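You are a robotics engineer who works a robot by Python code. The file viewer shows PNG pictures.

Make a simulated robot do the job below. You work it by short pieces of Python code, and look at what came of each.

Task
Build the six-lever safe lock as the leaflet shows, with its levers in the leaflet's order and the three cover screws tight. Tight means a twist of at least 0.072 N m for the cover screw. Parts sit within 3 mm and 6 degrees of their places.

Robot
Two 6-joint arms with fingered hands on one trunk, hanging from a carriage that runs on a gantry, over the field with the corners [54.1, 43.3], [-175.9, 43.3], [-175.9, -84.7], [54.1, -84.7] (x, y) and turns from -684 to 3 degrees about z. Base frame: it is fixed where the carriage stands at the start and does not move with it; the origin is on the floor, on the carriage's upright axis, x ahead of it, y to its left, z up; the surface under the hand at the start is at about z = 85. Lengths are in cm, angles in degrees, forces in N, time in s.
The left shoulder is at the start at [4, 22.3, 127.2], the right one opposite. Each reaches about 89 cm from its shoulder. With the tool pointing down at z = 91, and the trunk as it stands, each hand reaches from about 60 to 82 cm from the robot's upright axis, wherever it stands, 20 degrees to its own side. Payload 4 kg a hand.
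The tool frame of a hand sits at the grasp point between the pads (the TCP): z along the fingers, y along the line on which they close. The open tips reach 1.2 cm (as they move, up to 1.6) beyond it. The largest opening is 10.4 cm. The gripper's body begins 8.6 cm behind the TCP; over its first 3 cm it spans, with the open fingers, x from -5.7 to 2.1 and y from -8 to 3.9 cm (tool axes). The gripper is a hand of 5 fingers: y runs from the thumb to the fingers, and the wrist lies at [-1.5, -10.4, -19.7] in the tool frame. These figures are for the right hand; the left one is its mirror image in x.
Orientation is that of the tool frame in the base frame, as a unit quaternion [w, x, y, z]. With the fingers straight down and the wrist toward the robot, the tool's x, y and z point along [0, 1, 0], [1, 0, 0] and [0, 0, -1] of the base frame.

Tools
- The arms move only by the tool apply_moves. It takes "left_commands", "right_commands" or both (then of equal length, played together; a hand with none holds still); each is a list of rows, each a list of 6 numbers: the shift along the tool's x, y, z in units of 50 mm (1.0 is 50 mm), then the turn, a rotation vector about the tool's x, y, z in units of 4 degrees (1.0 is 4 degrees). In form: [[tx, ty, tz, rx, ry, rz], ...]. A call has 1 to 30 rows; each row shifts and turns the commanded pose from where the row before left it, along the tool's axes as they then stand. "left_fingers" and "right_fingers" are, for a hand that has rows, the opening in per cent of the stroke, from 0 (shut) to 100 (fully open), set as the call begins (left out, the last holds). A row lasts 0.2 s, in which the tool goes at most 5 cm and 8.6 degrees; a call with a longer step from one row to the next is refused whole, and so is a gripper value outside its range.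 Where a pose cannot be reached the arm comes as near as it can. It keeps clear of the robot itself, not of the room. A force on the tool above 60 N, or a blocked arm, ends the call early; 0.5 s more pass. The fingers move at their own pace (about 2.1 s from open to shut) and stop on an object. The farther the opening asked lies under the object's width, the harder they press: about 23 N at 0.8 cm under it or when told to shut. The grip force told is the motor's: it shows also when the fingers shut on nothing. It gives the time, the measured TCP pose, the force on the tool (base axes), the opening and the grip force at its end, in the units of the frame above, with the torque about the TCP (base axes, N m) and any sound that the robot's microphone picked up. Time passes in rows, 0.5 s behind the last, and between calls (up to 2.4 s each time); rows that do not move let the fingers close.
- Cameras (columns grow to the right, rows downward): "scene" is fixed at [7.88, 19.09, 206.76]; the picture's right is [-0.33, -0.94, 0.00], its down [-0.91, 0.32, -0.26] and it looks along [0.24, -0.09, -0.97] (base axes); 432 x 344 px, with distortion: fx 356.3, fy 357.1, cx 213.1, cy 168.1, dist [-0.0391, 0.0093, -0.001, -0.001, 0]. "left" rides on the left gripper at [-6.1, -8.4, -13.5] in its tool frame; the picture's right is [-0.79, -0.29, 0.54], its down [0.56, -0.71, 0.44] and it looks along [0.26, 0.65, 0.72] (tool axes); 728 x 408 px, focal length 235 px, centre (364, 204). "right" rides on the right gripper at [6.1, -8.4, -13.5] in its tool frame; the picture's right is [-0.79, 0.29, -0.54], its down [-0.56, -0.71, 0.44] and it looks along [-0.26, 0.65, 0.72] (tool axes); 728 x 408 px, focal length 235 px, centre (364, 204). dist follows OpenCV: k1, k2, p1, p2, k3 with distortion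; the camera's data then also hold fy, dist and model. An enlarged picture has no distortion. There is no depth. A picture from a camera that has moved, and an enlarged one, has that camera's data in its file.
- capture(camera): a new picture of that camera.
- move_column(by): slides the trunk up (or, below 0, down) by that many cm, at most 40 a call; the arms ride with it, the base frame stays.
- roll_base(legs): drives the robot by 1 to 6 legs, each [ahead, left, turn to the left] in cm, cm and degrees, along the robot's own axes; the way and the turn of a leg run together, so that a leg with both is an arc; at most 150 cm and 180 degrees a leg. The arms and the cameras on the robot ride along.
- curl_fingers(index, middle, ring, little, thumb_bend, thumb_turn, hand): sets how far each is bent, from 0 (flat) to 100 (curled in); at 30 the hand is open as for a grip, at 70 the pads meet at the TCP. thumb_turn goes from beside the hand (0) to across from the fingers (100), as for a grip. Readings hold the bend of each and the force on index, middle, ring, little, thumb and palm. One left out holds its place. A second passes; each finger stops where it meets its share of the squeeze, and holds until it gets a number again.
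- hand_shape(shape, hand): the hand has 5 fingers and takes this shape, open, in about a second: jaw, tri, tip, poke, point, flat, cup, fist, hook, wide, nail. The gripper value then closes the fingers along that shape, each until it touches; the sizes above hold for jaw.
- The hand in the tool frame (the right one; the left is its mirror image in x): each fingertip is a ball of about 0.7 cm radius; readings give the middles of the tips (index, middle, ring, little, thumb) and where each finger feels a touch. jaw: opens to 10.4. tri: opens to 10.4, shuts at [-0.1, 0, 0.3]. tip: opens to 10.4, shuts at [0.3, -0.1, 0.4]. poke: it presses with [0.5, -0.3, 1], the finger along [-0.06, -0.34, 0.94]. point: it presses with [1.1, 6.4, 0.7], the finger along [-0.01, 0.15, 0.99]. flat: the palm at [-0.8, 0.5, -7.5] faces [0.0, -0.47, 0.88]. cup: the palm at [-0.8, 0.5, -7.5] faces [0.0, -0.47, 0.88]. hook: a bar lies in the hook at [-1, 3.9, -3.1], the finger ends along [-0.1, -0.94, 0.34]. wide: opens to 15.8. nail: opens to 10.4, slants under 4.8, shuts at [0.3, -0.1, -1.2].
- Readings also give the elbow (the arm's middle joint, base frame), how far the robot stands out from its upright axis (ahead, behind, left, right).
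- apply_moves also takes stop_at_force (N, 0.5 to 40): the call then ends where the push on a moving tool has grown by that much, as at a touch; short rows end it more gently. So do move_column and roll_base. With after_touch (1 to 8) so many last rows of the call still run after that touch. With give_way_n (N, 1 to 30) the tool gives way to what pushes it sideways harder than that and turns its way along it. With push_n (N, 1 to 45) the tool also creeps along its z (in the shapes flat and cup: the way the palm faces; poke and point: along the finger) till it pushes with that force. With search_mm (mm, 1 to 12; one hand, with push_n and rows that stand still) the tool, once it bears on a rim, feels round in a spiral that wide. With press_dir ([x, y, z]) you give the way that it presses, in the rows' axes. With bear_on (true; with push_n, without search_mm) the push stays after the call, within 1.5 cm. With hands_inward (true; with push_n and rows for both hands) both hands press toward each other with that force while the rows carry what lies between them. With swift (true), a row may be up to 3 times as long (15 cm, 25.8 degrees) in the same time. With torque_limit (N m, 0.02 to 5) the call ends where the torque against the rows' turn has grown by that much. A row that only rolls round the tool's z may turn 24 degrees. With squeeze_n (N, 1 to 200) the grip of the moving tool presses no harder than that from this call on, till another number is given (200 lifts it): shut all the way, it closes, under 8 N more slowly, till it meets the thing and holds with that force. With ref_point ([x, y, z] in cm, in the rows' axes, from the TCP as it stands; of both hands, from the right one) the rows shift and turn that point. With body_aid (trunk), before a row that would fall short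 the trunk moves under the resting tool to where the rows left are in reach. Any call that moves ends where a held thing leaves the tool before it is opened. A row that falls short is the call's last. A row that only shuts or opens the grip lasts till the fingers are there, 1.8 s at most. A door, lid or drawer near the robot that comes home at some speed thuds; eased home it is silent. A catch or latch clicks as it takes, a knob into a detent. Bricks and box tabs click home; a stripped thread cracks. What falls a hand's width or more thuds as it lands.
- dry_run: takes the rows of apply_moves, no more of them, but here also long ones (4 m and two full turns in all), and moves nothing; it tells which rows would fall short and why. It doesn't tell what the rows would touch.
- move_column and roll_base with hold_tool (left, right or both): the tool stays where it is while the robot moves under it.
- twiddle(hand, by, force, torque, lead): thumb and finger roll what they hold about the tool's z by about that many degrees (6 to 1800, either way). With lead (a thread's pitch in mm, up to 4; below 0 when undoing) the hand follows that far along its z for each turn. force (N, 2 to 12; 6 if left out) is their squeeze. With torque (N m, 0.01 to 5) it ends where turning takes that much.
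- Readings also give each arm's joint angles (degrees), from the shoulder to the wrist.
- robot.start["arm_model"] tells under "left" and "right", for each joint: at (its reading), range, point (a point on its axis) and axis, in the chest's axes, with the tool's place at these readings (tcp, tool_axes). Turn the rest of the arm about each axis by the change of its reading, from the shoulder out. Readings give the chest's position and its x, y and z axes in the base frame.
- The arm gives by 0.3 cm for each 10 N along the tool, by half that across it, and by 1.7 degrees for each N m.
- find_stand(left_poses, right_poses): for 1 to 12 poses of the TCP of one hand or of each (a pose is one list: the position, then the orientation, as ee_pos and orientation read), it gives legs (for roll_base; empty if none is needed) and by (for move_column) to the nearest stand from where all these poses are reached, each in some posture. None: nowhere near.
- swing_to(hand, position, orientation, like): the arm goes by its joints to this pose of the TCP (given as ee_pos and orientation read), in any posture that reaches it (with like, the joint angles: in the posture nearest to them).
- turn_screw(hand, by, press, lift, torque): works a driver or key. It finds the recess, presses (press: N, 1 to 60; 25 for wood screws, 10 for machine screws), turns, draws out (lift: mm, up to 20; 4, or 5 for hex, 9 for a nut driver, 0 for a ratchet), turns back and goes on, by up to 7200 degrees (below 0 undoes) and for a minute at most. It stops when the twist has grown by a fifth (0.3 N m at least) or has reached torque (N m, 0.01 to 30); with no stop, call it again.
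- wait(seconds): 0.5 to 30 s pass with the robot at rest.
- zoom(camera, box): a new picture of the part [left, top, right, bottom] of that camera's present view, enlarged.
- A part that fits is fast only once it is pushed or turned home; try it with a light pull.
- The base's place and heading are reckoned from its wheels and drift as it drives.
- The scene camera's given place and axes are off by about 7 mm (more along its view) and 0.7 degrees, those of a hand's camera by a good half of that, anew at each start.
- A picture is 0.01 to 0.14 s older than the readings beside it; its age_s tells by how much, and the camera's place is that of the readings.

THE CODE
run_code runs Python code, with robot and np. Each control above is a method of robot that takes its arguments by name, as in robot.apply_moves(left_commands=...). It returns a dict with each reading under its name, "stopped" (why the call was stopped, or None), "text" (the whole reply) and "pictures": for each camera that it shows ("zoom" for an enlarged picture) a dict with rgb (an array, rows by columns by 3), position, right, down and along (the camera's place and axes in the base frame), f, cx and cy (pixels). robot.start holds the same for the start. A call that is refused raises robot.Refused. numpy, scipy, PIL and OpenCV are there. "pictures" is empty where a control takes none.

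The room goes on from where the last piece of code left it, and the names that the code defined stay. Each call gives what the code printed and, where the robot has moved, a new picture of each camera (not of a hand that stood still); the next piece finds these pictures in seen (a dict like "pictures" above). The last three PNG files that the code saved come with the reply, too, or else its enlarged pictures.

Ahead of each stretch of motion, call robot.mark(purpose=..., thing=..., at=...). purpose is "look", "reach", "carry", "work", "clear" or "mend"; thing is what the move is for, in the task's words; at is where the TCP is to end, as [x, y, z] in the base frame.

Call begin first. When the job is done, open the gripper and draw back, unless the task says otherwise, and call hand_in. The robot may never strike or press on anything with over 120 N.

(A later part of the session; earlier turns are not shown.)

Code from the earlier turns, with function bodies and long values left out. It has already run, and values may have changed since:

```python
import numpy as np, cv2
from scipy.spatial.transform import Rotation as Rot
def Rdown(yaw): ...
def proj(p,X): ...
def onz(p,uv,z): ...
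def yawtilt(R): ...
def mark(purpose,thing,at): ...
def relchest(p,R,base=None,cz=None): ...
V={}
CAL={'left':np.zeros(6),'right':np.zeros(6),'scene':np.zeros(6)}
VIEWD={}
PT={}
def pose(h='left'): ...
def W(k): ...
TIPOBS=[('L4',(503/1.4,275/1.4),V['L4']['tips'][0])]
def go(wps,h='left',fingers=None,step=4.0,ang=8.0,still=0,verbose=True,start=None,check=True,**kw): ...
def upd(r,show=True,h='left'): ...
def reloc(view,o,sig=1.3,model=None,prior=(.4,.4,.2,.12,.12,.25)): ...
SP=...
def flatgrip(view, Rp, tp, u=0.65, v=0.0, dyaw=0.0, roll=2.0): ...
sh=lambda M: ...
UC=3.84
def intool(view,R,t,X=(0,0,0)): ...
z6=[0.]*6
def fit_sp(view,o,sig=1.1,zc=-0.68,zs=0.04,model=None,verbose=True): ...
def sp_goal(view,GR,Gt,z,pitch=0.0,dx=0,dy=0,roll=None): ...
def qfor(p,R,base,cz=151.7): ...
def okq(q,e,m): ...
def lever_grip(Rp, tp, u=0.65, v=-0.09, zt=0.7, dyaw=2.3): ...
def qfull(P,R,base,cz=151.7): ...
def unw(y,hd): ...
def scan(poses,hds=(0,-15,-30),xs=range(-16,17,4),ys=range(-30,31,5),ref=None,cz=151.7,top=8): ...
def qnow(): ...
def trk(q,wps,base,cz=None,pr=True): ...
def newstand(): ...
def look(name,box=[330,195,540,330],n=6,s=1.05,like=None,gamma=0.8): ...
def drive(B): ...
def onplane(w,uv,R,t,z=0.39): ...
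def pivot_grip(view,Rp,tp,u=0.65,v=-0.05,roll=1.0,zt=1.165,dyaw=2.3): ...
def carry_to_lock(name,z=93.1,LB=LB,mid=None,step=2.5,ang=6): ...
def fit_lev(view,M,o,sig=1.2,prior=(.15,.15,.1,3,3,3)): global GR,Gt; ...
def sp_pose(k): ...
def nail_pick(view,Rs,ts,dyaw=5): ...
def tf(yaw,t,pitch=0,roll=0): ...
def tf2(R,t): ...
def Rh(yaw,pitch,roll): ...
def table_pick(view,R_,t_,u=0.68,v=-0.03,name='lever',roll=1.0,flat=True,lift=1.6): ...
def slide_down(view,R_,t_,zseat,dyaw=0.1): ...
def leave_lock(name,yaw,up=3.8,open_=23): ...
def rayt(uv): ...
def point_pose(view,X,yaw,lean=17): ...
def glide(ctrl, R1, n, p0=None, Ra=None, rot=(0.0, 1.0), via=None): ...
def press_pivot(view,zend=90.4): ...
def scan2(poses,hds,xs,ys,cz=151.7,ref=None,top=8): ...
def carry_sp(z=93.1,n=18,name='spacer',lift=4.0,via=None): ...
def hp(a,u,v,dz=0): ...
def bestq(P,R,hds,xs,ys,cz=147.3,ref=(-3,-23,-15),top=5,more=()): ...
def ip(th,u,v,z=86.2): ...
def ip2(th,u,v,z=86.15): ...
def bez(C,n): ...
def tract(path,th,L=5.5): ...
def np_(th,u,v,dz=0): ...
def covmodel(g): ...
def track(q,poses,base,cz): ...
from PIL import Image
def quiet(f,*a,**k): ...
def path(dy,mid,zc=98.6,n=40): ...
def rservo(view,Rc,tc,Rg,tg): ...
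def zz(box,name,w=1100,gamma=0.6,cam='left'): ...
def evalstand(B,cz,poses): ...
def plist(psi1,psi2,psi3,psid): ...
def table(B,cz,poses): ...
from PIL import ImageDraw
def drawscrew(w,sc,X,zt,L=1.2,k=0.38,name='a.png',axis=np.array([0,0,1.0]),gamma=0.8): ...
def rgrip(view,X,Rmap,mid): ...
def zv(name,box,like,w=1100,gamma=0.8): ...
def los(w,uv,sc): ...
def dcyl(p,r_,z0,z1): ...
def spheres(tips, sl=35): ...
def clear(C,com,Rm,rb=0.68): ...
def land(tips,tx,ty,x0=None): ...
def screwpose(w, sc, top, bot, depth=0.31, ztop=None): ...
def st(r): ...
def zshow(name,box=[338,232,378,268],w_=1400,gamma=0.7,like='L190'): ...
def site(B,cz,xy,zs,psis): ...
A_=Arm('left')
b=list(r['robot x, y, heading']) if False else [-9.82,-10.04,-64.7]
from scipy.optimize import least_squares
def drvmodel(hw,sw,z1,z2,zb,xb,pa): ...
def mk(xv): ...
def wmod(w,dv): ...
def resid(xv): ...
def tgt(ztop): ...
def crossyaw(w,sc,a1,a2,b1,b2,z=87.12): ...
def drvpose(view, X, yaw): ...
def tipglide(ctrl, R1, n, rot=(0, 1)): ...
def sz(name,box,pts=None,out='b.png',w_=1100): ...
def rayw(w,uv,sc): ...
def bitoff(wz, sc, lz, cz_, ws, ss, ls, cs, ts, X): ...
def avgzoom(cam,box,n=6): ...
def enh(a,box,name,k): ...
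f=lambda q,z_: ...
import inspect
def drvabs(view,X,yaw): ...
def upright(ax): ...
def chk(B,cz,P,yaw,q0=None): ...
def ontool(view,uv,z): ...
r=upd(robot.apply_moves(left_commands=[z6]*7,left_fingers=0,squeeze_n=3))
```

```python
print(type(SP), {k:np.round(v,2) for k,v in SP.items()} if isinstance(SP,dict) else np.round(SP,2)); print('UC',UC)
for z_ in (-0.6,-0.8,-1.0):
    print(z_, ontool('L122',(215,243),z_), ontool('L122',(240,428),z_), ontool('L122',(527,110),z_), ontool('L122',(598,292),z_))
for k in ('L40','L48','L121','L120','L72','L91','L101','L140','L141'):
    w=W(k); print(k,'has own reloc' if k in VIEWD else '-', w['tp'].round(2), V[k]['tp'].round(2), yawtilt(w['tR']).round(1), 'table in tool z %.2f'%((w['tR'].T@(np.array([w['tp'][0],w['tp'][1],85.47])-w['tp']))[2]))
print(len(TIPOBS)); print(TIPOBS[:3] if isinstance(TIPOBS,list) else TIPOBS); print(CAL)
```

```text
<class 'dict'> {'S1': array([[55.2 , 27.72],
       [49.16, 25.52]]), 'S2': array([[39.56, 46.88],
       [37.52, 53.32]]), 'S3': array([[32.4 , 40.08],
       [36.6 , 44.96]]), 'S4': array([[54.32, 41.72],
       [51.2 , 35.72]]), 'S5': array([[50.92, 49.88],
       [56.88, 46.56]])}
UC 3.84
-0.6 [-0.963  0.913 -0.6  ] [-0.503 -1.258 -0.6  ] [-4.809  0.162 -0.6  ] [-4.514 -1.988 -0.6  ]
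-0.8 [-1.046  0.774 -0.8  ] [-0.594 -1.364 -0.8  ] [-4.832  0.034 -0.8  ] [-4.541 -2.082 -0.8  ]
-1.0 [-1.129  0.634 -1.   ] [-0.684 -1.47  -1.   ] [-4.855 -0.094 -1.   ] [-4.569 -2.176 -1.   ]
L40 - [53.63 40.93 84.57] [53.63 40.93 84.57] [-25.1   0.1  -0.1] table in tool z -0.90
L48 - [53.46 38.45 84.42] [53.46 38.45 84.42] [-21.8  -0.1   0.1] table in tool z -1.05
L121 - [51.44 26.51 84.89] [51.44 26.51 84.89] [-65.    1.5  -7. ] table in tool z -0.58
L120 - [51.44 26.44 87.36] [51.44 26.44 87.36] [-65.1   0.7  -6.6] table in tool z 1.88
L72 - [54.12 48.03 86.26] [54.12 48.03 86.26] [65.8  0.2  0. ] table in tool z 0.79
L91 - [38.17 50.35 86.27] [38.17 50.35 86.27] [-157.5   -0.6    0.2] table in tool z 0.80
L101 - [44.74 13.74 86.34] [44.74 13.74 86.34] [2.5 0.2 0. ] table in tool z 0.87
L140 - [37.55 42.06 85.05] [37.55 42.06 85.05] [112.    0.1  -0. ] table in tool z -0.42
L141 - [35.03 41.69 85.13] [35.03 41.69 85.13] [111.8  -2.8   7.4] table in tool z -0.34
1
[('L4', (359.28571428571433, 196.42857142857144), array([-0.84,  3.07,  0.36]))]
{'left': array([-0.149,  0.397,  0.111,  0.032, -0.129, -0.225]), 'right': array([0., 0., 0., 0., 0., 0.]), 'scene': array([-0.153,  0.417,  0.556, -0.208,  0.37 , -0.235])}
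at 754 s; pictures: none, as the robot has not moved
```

```python
def scr_curves(H,ax):
    # H: middle of the head's top, ax: unit vector from head to foot
    u=np.cross(ax,[0.3,0.5,0.81]); u/=np.linalg.norm(u); v=np.cross(ax,u); a=np.linspace(0,2*np.pi,49)
    return [H+ax*d+r_*(np.outer(np.cos(a),u)+np.outer(np.sin(a),v)) for d,r_ in ((0,0.29),(0,0.35),(0.14,0.475),(0.37,0.475),(0.37,0.25),(1.65,0.25))]
def scr_draw(view,H,ax,s=1.3,name='a.png',gamma=0.7,extra=None):
    w=W(view); im=Image.fromarray(((w['rgb']/255.)**gamma*255).astype(np.uint8)); im=im.resize((int(im.size[0]*s),int(im.size[1]*s)),Image.LANCZOS); d=ImageDraw.Draw(im)
    for c in scr_curves(H,ax): d.line([tuple(x) for x in proj(w,c)*s],fill=(255,0,0))
    if extra is not None:
        for c in extra: d.line([tuple(x) for x in proj(w,c)*s],fill=(0,255,0))
    im.save(name)
w=W('L206'); inc=np.radians(10.0)
zH=85.47+0.475*np.cos(inc)+0.37*np.sin(inc)
H=onz(w,np.array([802,521])/1.3,zH)[0]; F=onz(w,np.array([520,577])/1.3,85.47+0.3)[0]
d=F-H; d[2]=0; d/=np.linalg.norm(d); AX3=d*np.cos(inc)+np.array([0,0,-np.sin(inc)]); H3=H
print(H,F,np.degrees(np.arctan2(d[1],d[0])), intool('L206',np.eye(3),H)[0], w['tR'].T@AX3)
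scr_draw('L206',H3,AX3)
```

```text
[ 52.033 -37.447  86.002] [ 51.502 -36.087  85.77 ] 111.30803148911845 [-1.944 -1.213 -0.838] [0.9   0.398 0.178]
at 754 s; pictures: a.png
```

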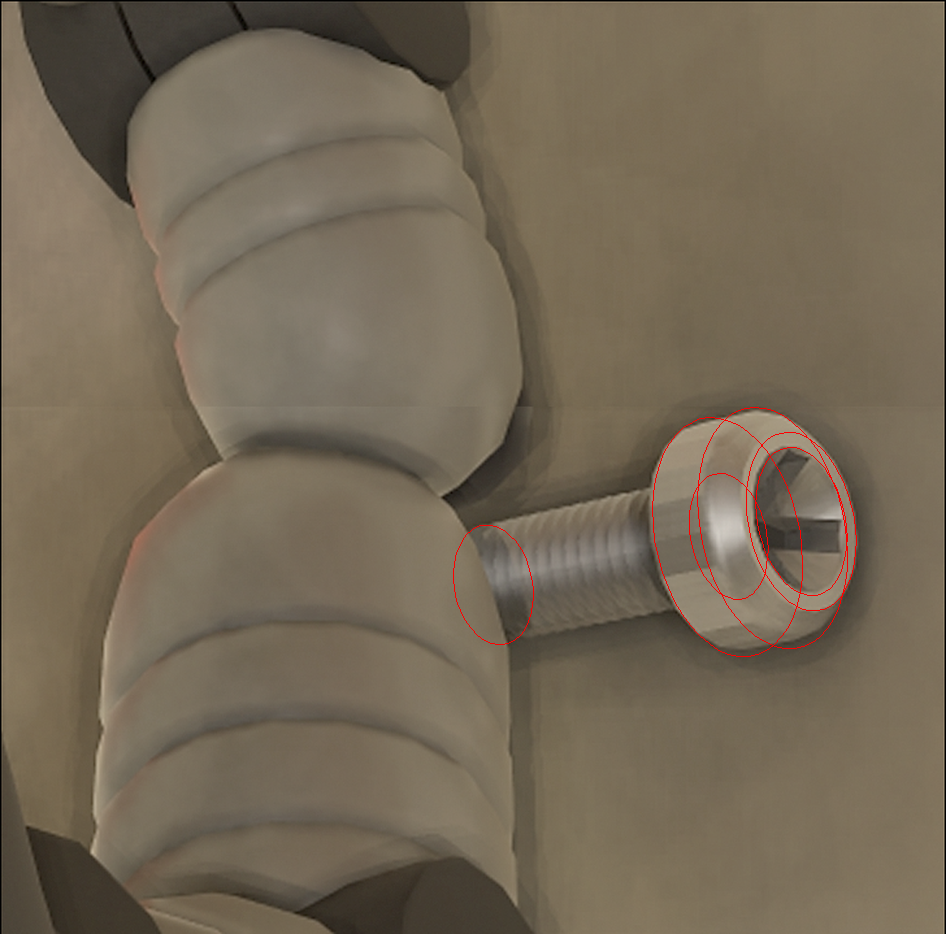

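```python
w=W('L204'); s_=2.2
im=Image.fromarray(((w['rgb']/255.)**0.6*255).astype(np.uint8)); im=im.resize((int(900*s_),int(900*s_)),Image.LANCZOS); d=ImageDraw.Draw(im)
c0=ontool('L204',np.array([372,182])/1.1,-1.4); print(c0)
def tp_(X): return proj(w,np.atleast_2d(X)@w['tR'].T+w['tp'])*s_
for (n_,dz),col in (((0.65,0.68),'red'),((0.45,0.7),'lime'),((0.33,0.88),'blue'),((0.2,0.7),'yellow')):
    q=tp_([c0+[-0.4,-n_,dz],c0+[0.4,-n_,dz]]); d.line([tuple(x) for x in q],fill=col,width=2)
cc=tp_(c0)[0]; rr=np.linalg.norm(tp_(c0+0.7*(w['tR'].T@w['right']))[0]-cc); d.ellipse([cc[0]-rr,cc[1]-rr,cc[0]+rr,cc[1]+rr],outline='cyan')
im.crop((350,0,1250,800)).save('a.png')
Image.fromarray(((W('S62')['rgb']/255.)**0.7*255).astype(np.uint8)).resize((2200,1746),Image.LANCZOS).crop((1000,0,2100,900)).save('b.png')
```

```text
[-0.807  1.894 -1.4  ]
at 754 s; pictures: a.png, b.png
```

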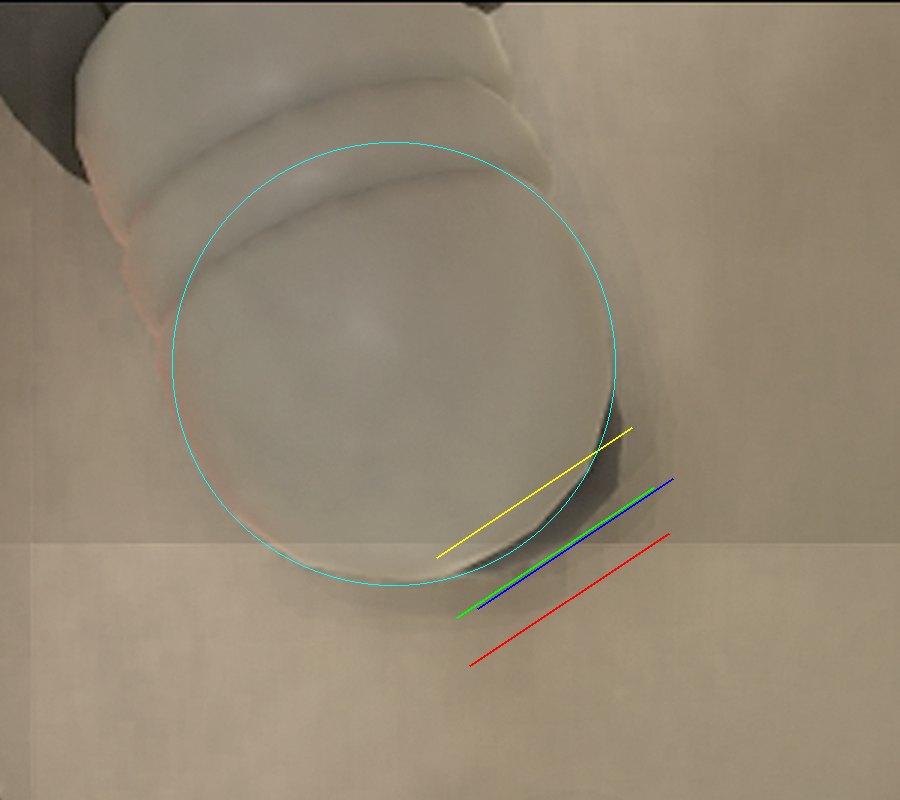

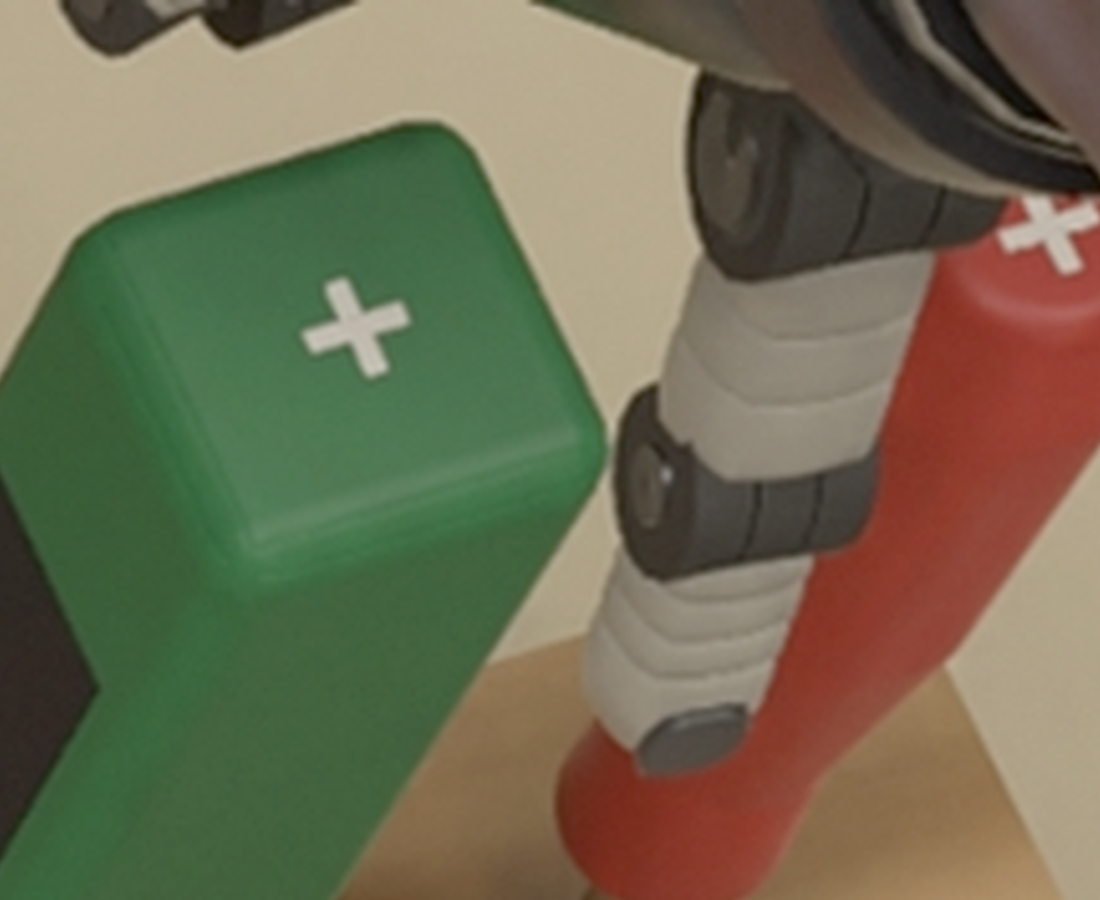

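```python
def ontoolx(view,uv,x):
    w=W(view); o,d=rayw(w,np.array(uv,float),1.0); o=w['tR'].T@(o-w['tp']); d=w['tR'].T@d
    return o+d*(x-o[0])/d[0]
for x_ in (-1.5,-1.7,-1.9): print(x_,'DIP pin',ontoolx('L202',(325,272),x_),'PIP pin',ontoolx('L202',(208,95),x_+-0.15),'thumb IP',ontoolx('L202',(452,963),x_+0.6))
Hc=H3+AX3*0.255; print('band centre',Hc)
for yaw in (36,40,45):
    Rm=Rdown(yaw); T0=Hc-Rm@np.array([-0.38,-0.1,-1.15])
    for nm,c,r_ in (('DIP',(-0.9,3.5,-2.4),0.85),('PIP',(-0.95,4.6,-4.6),1.0)):
        X=T0+Rm@np.array(c); dx=max(56.38-X[0],0); dy=max(X[1]+34.2,0); print(yaw,nm,X.round(2),'clear %.2f'%(np.hypot(dx,dy)-r_))
```

```text
-1.5 DIP pin [-1.5    4.024 -1.344] PIP pin [-1.65   5.753 -3.283] thumb IP [-0.9   -4.463 -2.569]
-1.7 DIP pin [-1.7    3.52  -1.847] PIP pin [-1.85   5.158 -3.719] thumb IP [-1.1   -4.594 -2.97 ]
-1.9 DIP pin [-1.9    3.016 -2.351] PIP pin [-2.05   4.563 -4.155] thumb IP [-1.3   -4.726 -3.372]
band centre [ 51.941 -37.213  85.958]
36 DIP [ 55.16 -35.52  87.21] clear 0.37
36 PIP [ 56.08 -34.91  89.41] clear -0.70
40 DIP [ 55.03 -35.3   87.21] clear 0.50
40 PIP [ 55.91 -34.63  89.41] clear -0.53
45 DIP [ 54.85 -35.04  87.21] clear 0.68
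45 PIP [ 55.67 -34.29  89.41] clear -0.29
at 754 s; pictures: none, as the robot has not moved
```

```python
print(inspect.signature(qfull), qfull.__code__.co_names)
print([ (j['range']) for j in robot.start['arm_model']['left']['joints']] if 'joints' in robot.start['arm_model']['left'] else robot.start['arm_model']['left'])
print([a for a in dir(A_) if not a.startswith('_')])
```

```text
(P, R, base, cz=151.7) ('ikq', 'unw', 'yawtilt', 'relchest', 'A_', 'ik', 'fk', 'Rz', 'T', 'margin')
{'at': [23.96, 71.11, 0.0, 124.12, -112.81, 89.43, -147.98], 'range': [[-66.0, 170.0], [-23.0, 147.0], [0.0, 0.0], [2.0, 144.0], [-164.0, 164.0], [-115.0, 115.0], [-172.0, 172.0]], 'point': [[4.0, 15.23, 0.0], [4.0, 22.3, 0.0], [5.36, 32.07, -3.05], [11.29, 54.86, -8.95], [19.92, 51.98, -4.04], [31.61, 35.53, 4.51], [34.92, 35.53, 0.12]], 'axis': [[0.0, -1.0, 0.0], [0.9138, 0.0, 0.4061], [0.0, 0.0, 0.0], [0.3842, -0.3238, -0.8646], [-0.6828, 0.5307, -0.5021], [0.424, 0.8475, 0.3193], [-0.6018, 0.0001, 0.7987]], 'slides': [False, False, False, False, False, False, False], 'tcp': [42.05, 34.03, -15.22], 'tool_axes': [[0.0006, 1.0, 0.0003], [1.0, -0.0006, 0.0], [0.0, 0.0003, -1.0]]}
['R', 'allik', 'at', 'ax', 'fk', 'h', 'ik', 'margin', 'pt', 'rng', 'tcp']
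at 754 s; pictures: none, as the robot has not moved
```

```python
def Rtilt(yaw,t):  # turn about the tool's y; t>0: tool +x goes down
    R_=Rdown(yaw); return R_@Rot.from_rotvec([0,-np.radians(t),0]).as_matrix()
print(Rtilt(0,80).round(2))
def cont(P,yaw,t,B,cz):
    # follow from the upright pose at this yaw
    q=chk(B,cz,P,yaw,np.array([-30,10,90,-25,-70,100.]))
    if q is None: return None
    mm=A_.margin(q)
    for a in np.linspace(0,t,int(abs(t)/8)+2)[1:]:
        p1,R1=relchest(np.array(P,float),Rtilt(yaw,a),B,cz); qn,e=A_.ik(p1,R1,q,it=30)
        if e>0.05 or np.abs(qn-q).max()>35: return None
        q=qn; mm=min(mm,A_.margin(q))
    return q,mm
for B_,cz in ((b,147),([-19.5,-1.2,-64.8],147),([-19.5,-1.2,-64.8],138),([-15,-20,-50],140)):
    print(B_,cz)
    for t in (80,45,-45,-80):
        out=[]
        for yaw in (-90,-60,-30,0,30,60,90):
            c=cont((36.2,-6.3,94),yaw,t,B_,cz)
            if c is not None: out.append('%d:%s m%d'%(yaw,c[0].round(0).astype(int).tolist(),c[1]))
        print('  ',t,out)
```

```text
[[ 0.    1.    0.  ]
 [ 0.17  0.   -0.98]
 [-0.98  0.   -0.17]]
[-9.82, -10.04, -64.7] 147
   80 []
   45 ['60:[-45, 2, 104, -61, -67, 171] m0']
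   -45 ['-30:[-38, 3, 107, -58, -69, 43] m4', '0:[-24, 4, 100, -48, -97, 53] m15']
   -80 ['-30:[-26, -2, 79, -87, -83, 42] m4', '0:[-9, 1, 68, -67, -108, 43] m6']
[-19.5, -1.2, -64.8] 147
   80 []
   45 ['-90:[-5, 52, 58, 115, -81, -54] m18', '30:[-39, 22, 98, -51, -46, 162] m10', '60:[-26, 9, 96, -50, -73, 162] m5']
   -45 ['-90:[-44, 36, 98, -60, -20, 47] m17', '-60:[-32, 18, 102, -46, -47, 29] m19', '-30:[-18, 10, 95, -48, -73, 36] m26', '0:[-3, 10, 82, -43, -97, 50] m17', '30:[9, 14, 68, -28, -115, 69] m0']
   -80 ['-90:[-36, 25, 81, -118, -41, 73] m17', '-60:[-24, 10, 77, -95, -57, 45] m19', '-30:[-7, 4, 65, -81, -82, 37] m26', '0:[13, 6, 42, -64, -103, 45] m11']
[-19.5, -1.2, -64.8] 138
   80 []
   45 ['30:[-47, 32, 118, -39, -59, 156] m7']
   -45 ['0:[-4, 13, 99, -42, -109, 39] m5']
   -80 ['0:[6, 8, 67, -67, -111, 26] m4']
[-15, -20, -50] 140
   80 []
   45 ['60:[-48, 21, 117, -46, -67, 161] m2']
   -45 []
   -80 []
at 754 s; pictures: none, as the robot has not moved
```

```python
mark('mend','screw',[51.5,-36.3,84.7])
Xs_=H3+AX3*1.05; Xs_[2]=85.47
Pg,Rg=rgrip('L206',Xs_,Rdown(48),np.array([-0.39,-0.1,-0.72])); p,R=pose(); print(Pg,p)
r=go([(p+[0,0,0.15],R,5),(p+[0,0,0.3],R,5),(0.5*(p+Pg)+[0,0,0.55],Rg,5),(Pg+[0,0,0.7],Rg,5)],fingers=22,squeeze_n=5)
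r=go([(Pg+[0,0,-0.7],Rg,0.2)],stop_at_force=2.5); st(r)
look('L207',box=[330,210,410,290],n=10,s=1.2,like='L203',gamma=0.7)
scr_draw('L207',H3,AX3,s=1.2)
```

```text
[ 51.652 -36.2    84.59 ] [ 51.727 -35.266  85.015]
t=755.5 stop=None pos=[51.58, -36.21, 85.26] ypr=[47.7  0.2 -0.3] F=[-0.1, 0.4, -0.6] open=2.28 grip=0.1
  | stops so far: 1
t=757.1 stop=stopped in row 6 (left hand): the force on the tool changed by as much as was asked; the commanded pose now lies on the row's line, as far along as the tool got pos=[51.7, -36.38, 84.45] ypr=[47.9  0.  -0.3] F=[-0.3, -0.1, 2.5] open=2.32 grip=0.0
  | left_touch: [-, -, -, -, [-0.62, -1.53, -0.52]]
  | stops so far: 1
  | stopped in row 6 (left hand): the force on the tool changed by as much as was asked; the commanded pose now lies on the row's line, as far along as the tool got
[[-0.78, 1.8, -1.17], [0.97, -0.35, -4.68]] [-0.11, -1.87, -1.36] [0.2, 0.0, 0.1, 0.0, 1.8, 0.1] [None, None, None, None, [-0.62, -1.53, -0.52]] [72.0, 93.0, 95.0, 96.0, 50.0, 100.0]
at 757 s; pictures: scene, left, a.png
```

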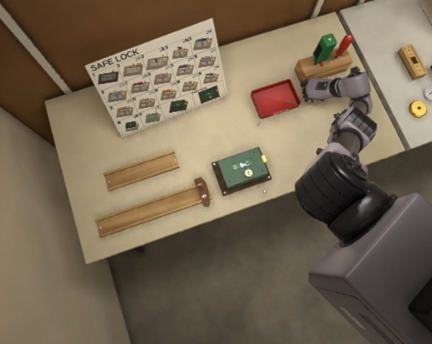

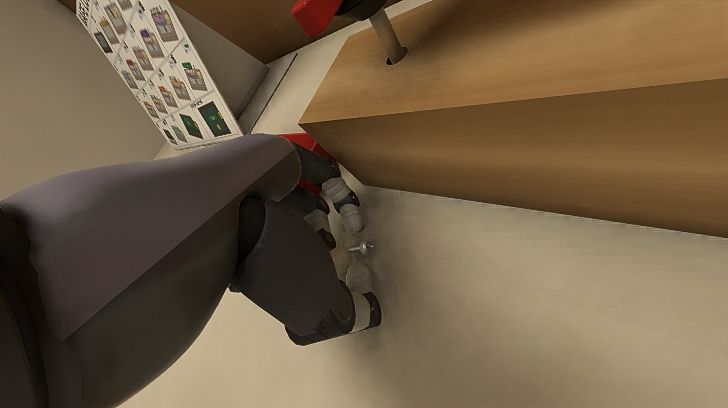

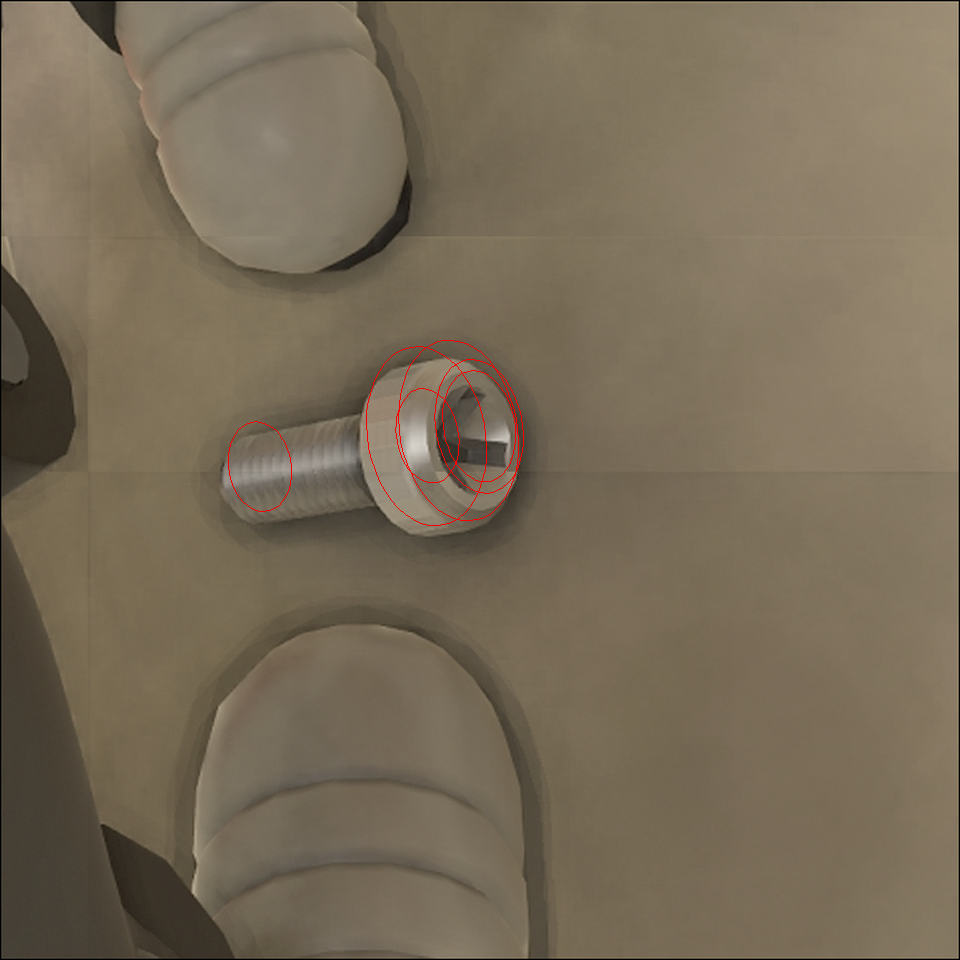

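```python
w=W('L207'); print(w['tp'],V['L207']['tp'],intool('L207',np.eye(3),Xs_)[0])
look('L208',box=[280,30,680,250],n=4,s=1.0,like='L203'); w=W('L208')
for k in ['rktNL','rkbNL','rkhG','rkhR']: print(k,proj(w,[PT[k]]).round(0))
```

```text
[ 51.347 -36.287  84.684] [ 51.567 -36.34   84.526] [-0.365  0.063 -0.785]
rktNL [[ 75. 376.]]
rkbNL [[336. 619.]]
rkhG [[463. 113.]]
rkhR [[1708. -255.]]
at 757 s; pictures: a.png
```

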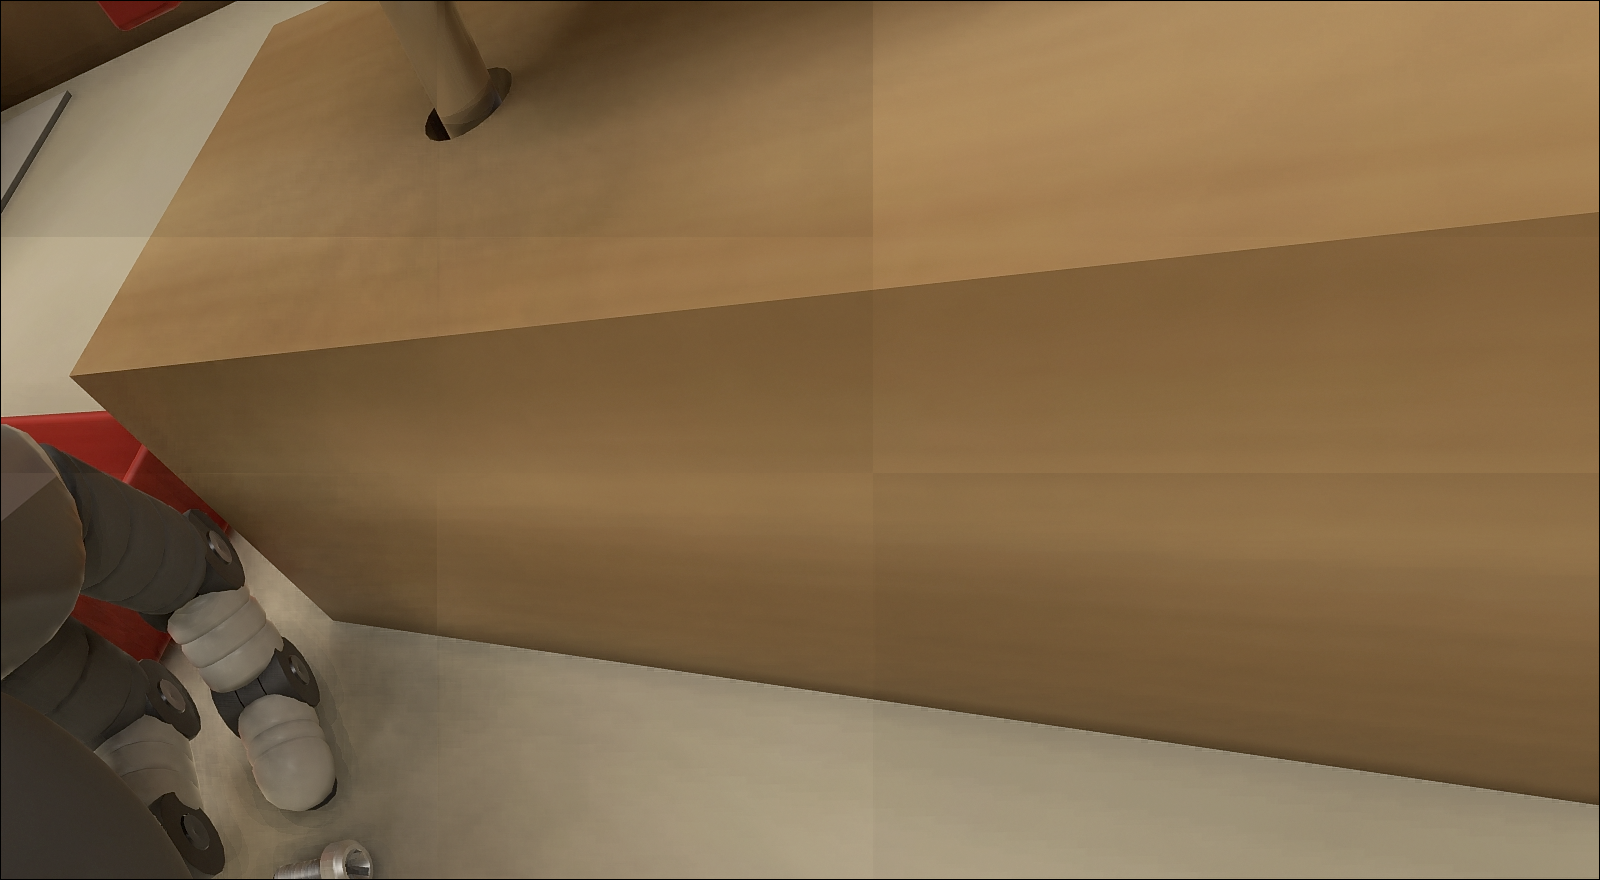

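```python
reloc('L208',{'rktNL':(70,376),'rkbNL':(333,620),'rkhG':(468,104)})
w=W('L208'); print(w['tp'], 85.47-w['tp'][2])
VIEWD['L207']=VIEWD['L208'].copy(); w=W('L207'); print(w['tp'])
# fit of the screw's height from its size and place
H=onz(w,np.array([476,440])/1.2,zH)[0]; print(H,H3, intool('L207',np.eye(3),H)[0])
scr_draw('L207',H,AX3,s=1.2)
```

```text
reloc L208 [-0.091  0.261 -0.003 -0.15  -0.017  0.01 ] px [1.6 3.4 1.5]
[ 51.476 -36.08   84.522] 0.9476274639754507
[ 51.476 -36.08   84.522]
[ 52.068 -37.373  86.002] [ 52.033 -37.447  86.002] [-1.313 -0.56  -1.475]
at 757 s; pictures: a.png
```

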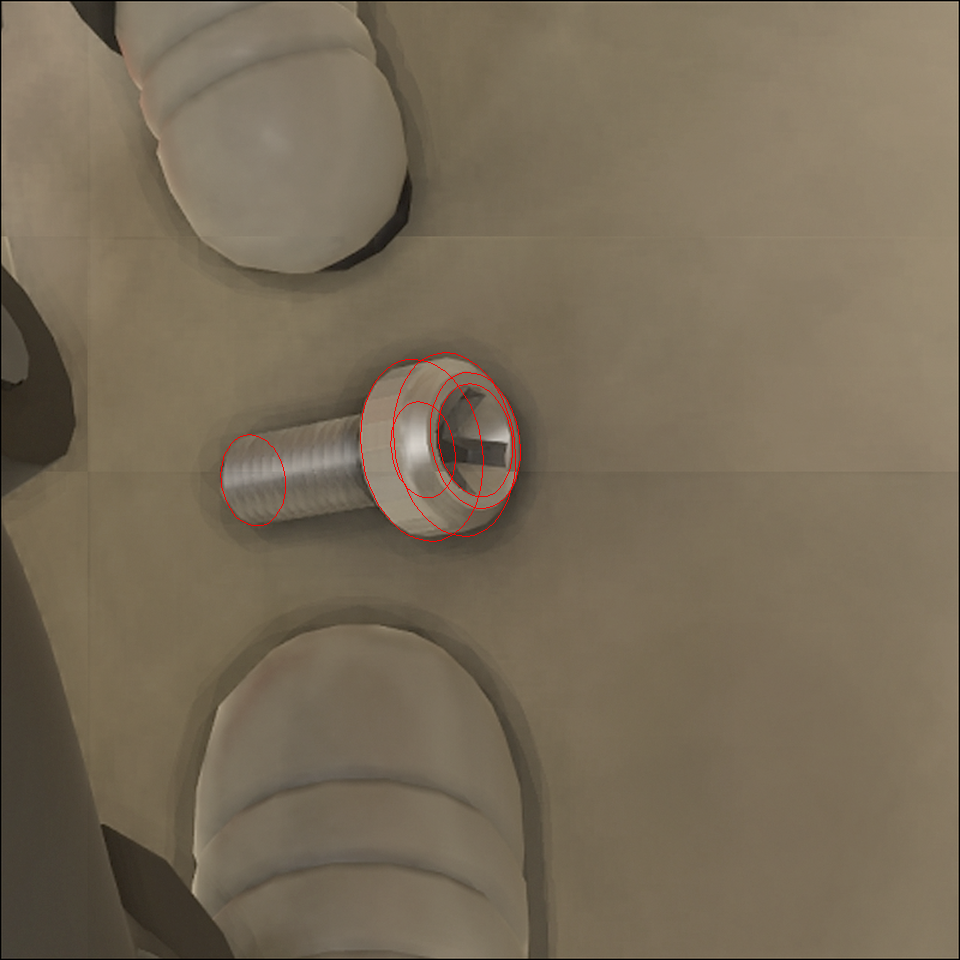

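```python
r=upd(robot.apply_moves(left_commands=[z6]*2,push_n=3),False); st(r)
r=upd(robot.apply_moves(left_commands=[z6]*7,left_fingers=0,squeeze_n=5,push_n=3)); st(r)
look('L209',box=[335,220,395,280],n=12,s=1.3,like='L208',gamma=0.7)
```

```text
[[-0.78, 1.8, -1.17], [0.97, -0.35, -4.68]] [-0.11, -1.87, -1.36] [2.2, 0.1, 0.0, 0.0, 2.4, 0.1] [[-0.87, 1.44, -0.63], None, None, None, [-0.42, -1.47, -0.45]] [72.0, 93.0, 95.0, 96.0, 50.0, 100.0]
t=759.9 stop=None pos=[51.54, -36.34, 84.39] ypr=[47.9 -0.1 -0.2] F=[-0.06, -0.01, 2.84] open=0.02 grip=4.8
  | left_touch: [[-0.39, -0.13, -0.89], -, -, -, [-0.32, -0.51, -0.92]]
  | stops so far: 1
[[-0.56, 0.38, -1.27], [0.99, -0.46, -5.33]] [-0.16, -1.01, -1.4] [5.3, 0.0, 0.0, 0.0, 4.7, 0.1] [[-0.39, -0.13, -0.89], None, None, None, [-0.32, -0.51, -0.92]] [76.0, 96.0, 98.0, 99.0, 52.0, 100.0]
at 760 s; pictures: scene, left, a.png
```

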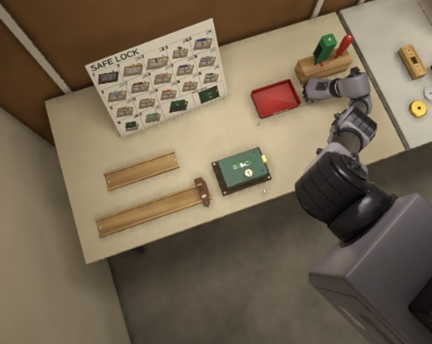

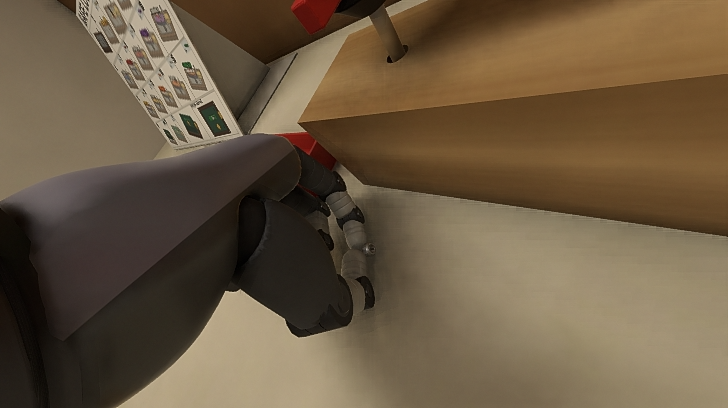

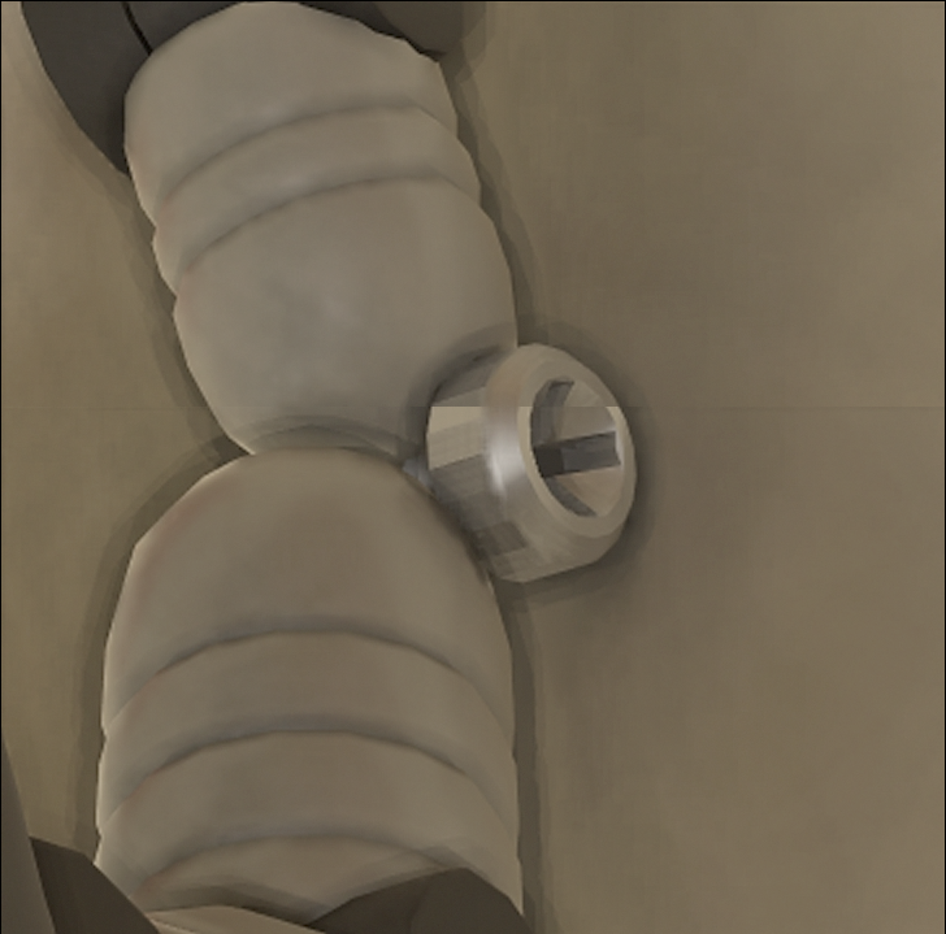

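```python
p,R=pose(); mark('carry','screw',[36.2,-6.3,93])
r=go([(p+[0,0,0.8],R,0.8),(p+[-0.2,0.1,1.6],R,0.9),(p+[-0.6,0.3,3.0],R,0.8)],still=1); st(r)
look('L210',box=[335,220,395,280],n=12,s=1.3,like='L208',gamma=0.7)
```

```text
t=761.2 stop=None pos=[50.94, -35.88, 87.43] ypr=[47.9  0.  -0.3] F=[0.3, -0.3, -0.3] open=0.01 grip=4.8
  | left_touch: [[-0.41, -0.26, -0.76], -, -, -, [-0.26, -0.48, -0.84]]
  | stops so far: 1
[[-0.56, 0.38, -1.27], [0.93, -0.27, -5.72]] [-0.09, -0.88, -1.41] [3.7, 0.1, 0.0, 0.0, 5.4, 0.1] [[-0.41, -0.26, -0.76], None, None, None, [-0.26, -0.48, -0.84]] [76.0, 100.0, 100.0, 100.0, 52.0, 100.0]
at 761 s; pictures: scene, left, a.png
```

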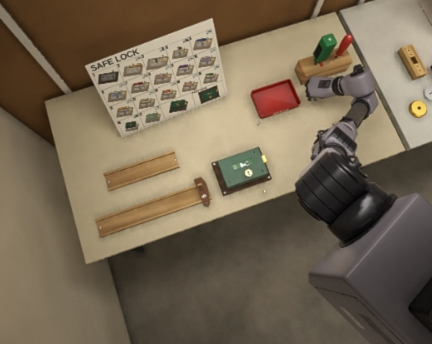

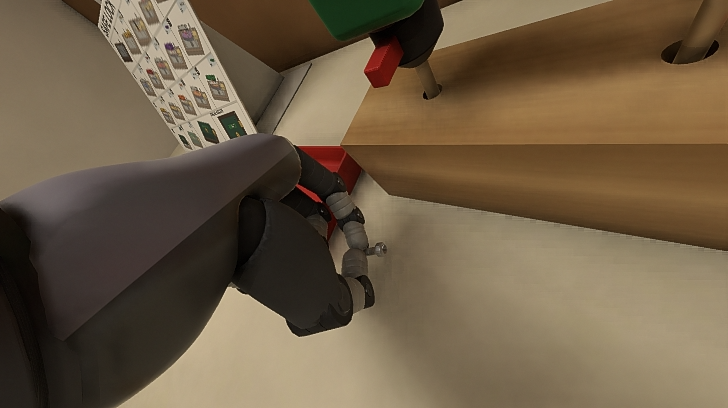

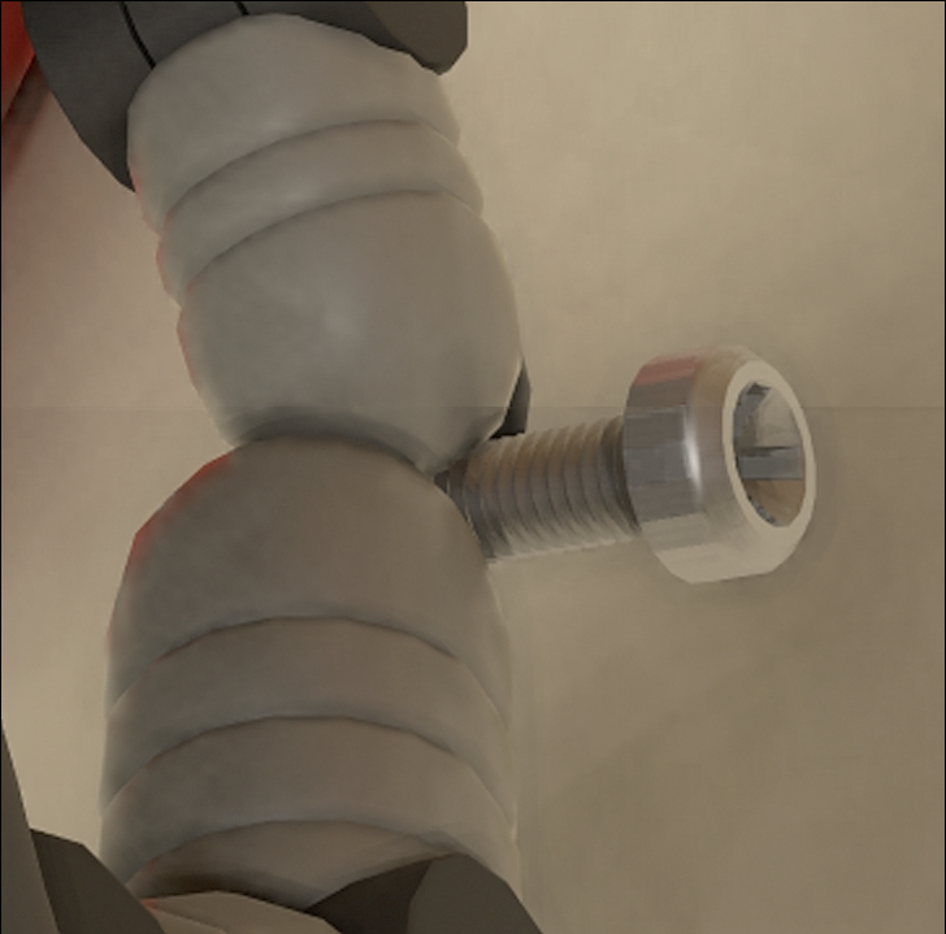

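```python
def scr_fit(view,pts,H0,ax0,s=1.3,prior=None):
    # pts: {ring index: [(u,v)..]} plus 'sh': points on the shank's outline
    w=W(view)
    def res(x):
        H=x[:3]; ax=Rot.from_rotvec(np.cross(ax0,[0.3,0.5,0.81])*x[3]+np.cross(ax0,np.cross(ax0,[0.3,0.5,0.81]))*x[4]).apply(ax0)
        C=scr_curves(H,ax); out=[]
        for k,P in pts.items():
            P=np.array(P,float)/s
            if k=='sh':
                for q in P:
                    o,d=rayw(w,q,1.0); n=np.cross(d,ax); n/=np.linalg.norm(n); out.append((abs(n@(H-o))-0.25)*w['f']/15.5)
            else:
                c=proj(w,C[k])
                for q in P:
                    a=c[:-1];b_=c[1:]; t=np.clip(((q-a)*(b_-a)).sum(1)/((b_-a)**2).sum(1),0,1); out.append(np.linalg.norm(a+t[:,None]*(b_-a)-q,axis=1).min())
        if prior is not None: out+=list(prior(H,ax))
        res.H,res.ax=H,ax
        return np.array(out)
    o=least_squares(res,np.r_[H0,0,0],loss='soft_l1',f_scale=2); rr=res(o.x)
    print('rms',np.sqrt((rr**2).mean()).round(1),'in tool',(w['tR'].T@(res.H-w['tp'])).round(2),(w['tR'].T@res.ax).round(2))
    return res.H,res.ax
w=W('L210'); H0=w['tp']+w['tR']@ontool('L210',np.array([770,447])/1.3,-1.0); a0=w['tR']@np.array([0.95,0.3,0.0]); a0/=np.linalg.norm(a0)
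Hh,ah=scr_fit('L210',{0:[(760,380),(736,420),(742,490),(780,526),(804,480),(795,415)],3:[(660,357),(628,400),(630,490),(665,565)],2:[(735,345),(770,572)],'sh':[(520,433),(620,417),(500,560),(635,540)]},H0,a0)
scr_draw('L210',Hh,ah)
w=W('L209'); H0=w['tp']+w['tR']@ontool('L209',np.array([580,447])/1.3,-1.5); a0=w['tR']@np.array([0.9,0.3,0.2]); a0/=np.linalg.norm(a0)
H9,a9=scr_fit('L209',{0:[(560,379),(531,420),(545,485),(595,517),(622,465),(608,410)],3:[(428,410),(428,470),(470,545),(510,580)],2:[(530,345),(575,568)]},H0,a0)
scr_draw('L209',H9,a9,name='b.png')
```

```text
rms 1.5 in tool [-1.93 -0.9  -0.87] [0.92 0.4  0.05]
rms 2.0 in tool [-1.23 -0.49 -1.03] [0.93 0.31 0.19]
at 761 s; pictures: a.png, b.png
```

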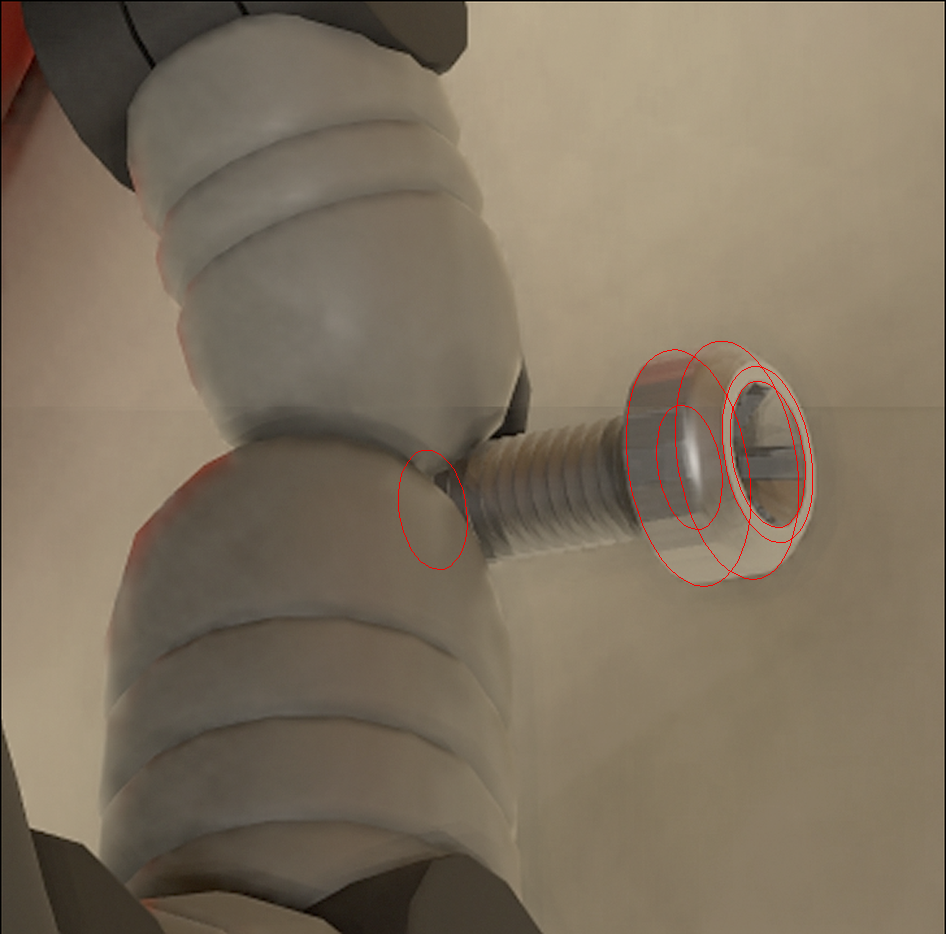

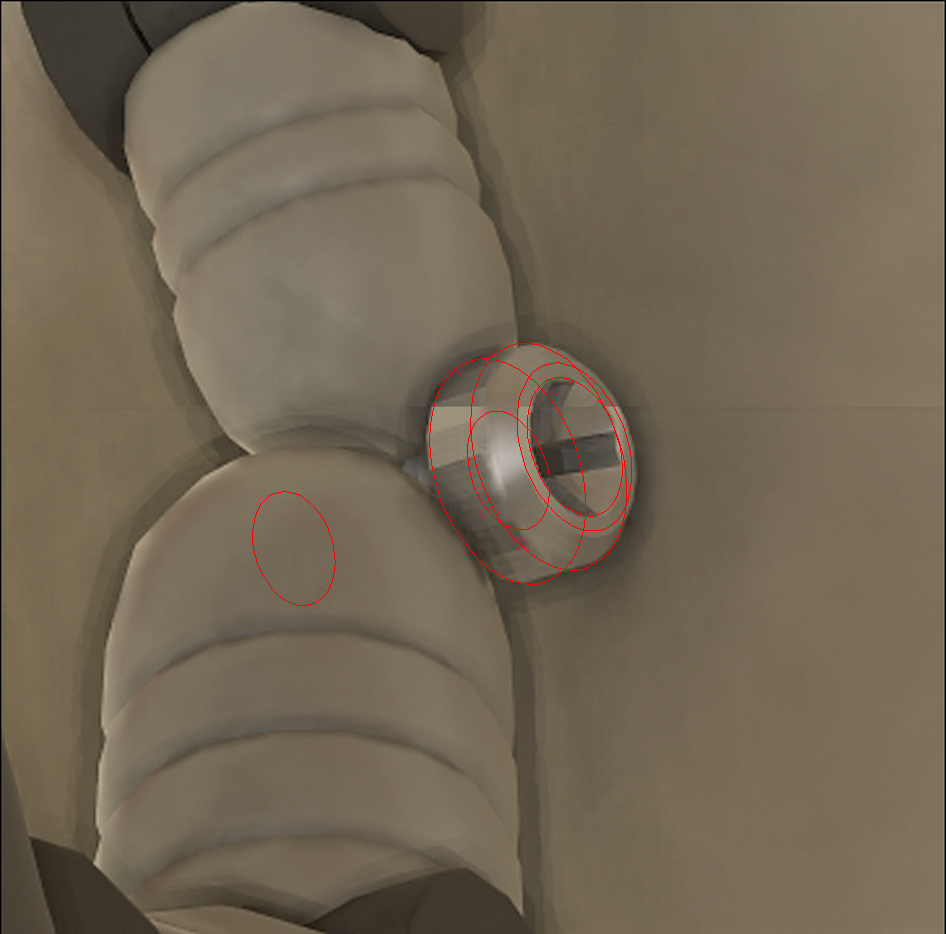

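```python
p,R=pose()
R1=Rdown(35)
wps=glide([p+[-2.5,0,-1.6],np.array([44.5,-33,85.8]),np.array([43.5,-29.5,85.8])],R1,7)
trk(qnow(),wps,b)
r=go(wps,squeeze_n=1.5,fingers=0); st(r)
look('L211',box=[335,220,395,280],n=12,s=1.3,like='L208',gamma=0.7)
```

```text
q [  6.   2.  68. -34. -83. 106.] margin 25 J2min 2 err 0.00 ymax -4 maxstep 7
t=763.2 stop=None pos=[43.55, -29.76, 85.88] ypr=[35.1  0.1  0.2] F=[-0.1, -0.5, 0.1] open=0.01 grip=1.4
  | left_touch: [[-0.45, -0.19, -0.81], -, -, -, [-0.28, -0.45, -0.69]]
  | stops so far: 1
[[-0.57, 0.38, -1.24], [0.94, -0.31, -5.08]] [0.01, -0.85, -1.28] [1.3, 0.0, 0.1, 0.0, 2.0, 0.1] [[-0.45, -0.19, -0.81], None, None, None, [-0.28, -0.45, -0.69]] [76.0, 95.0, 97.0, 98.0, 53.0, 100.0]
at 763 s; pictures: scene, left, a.png
```

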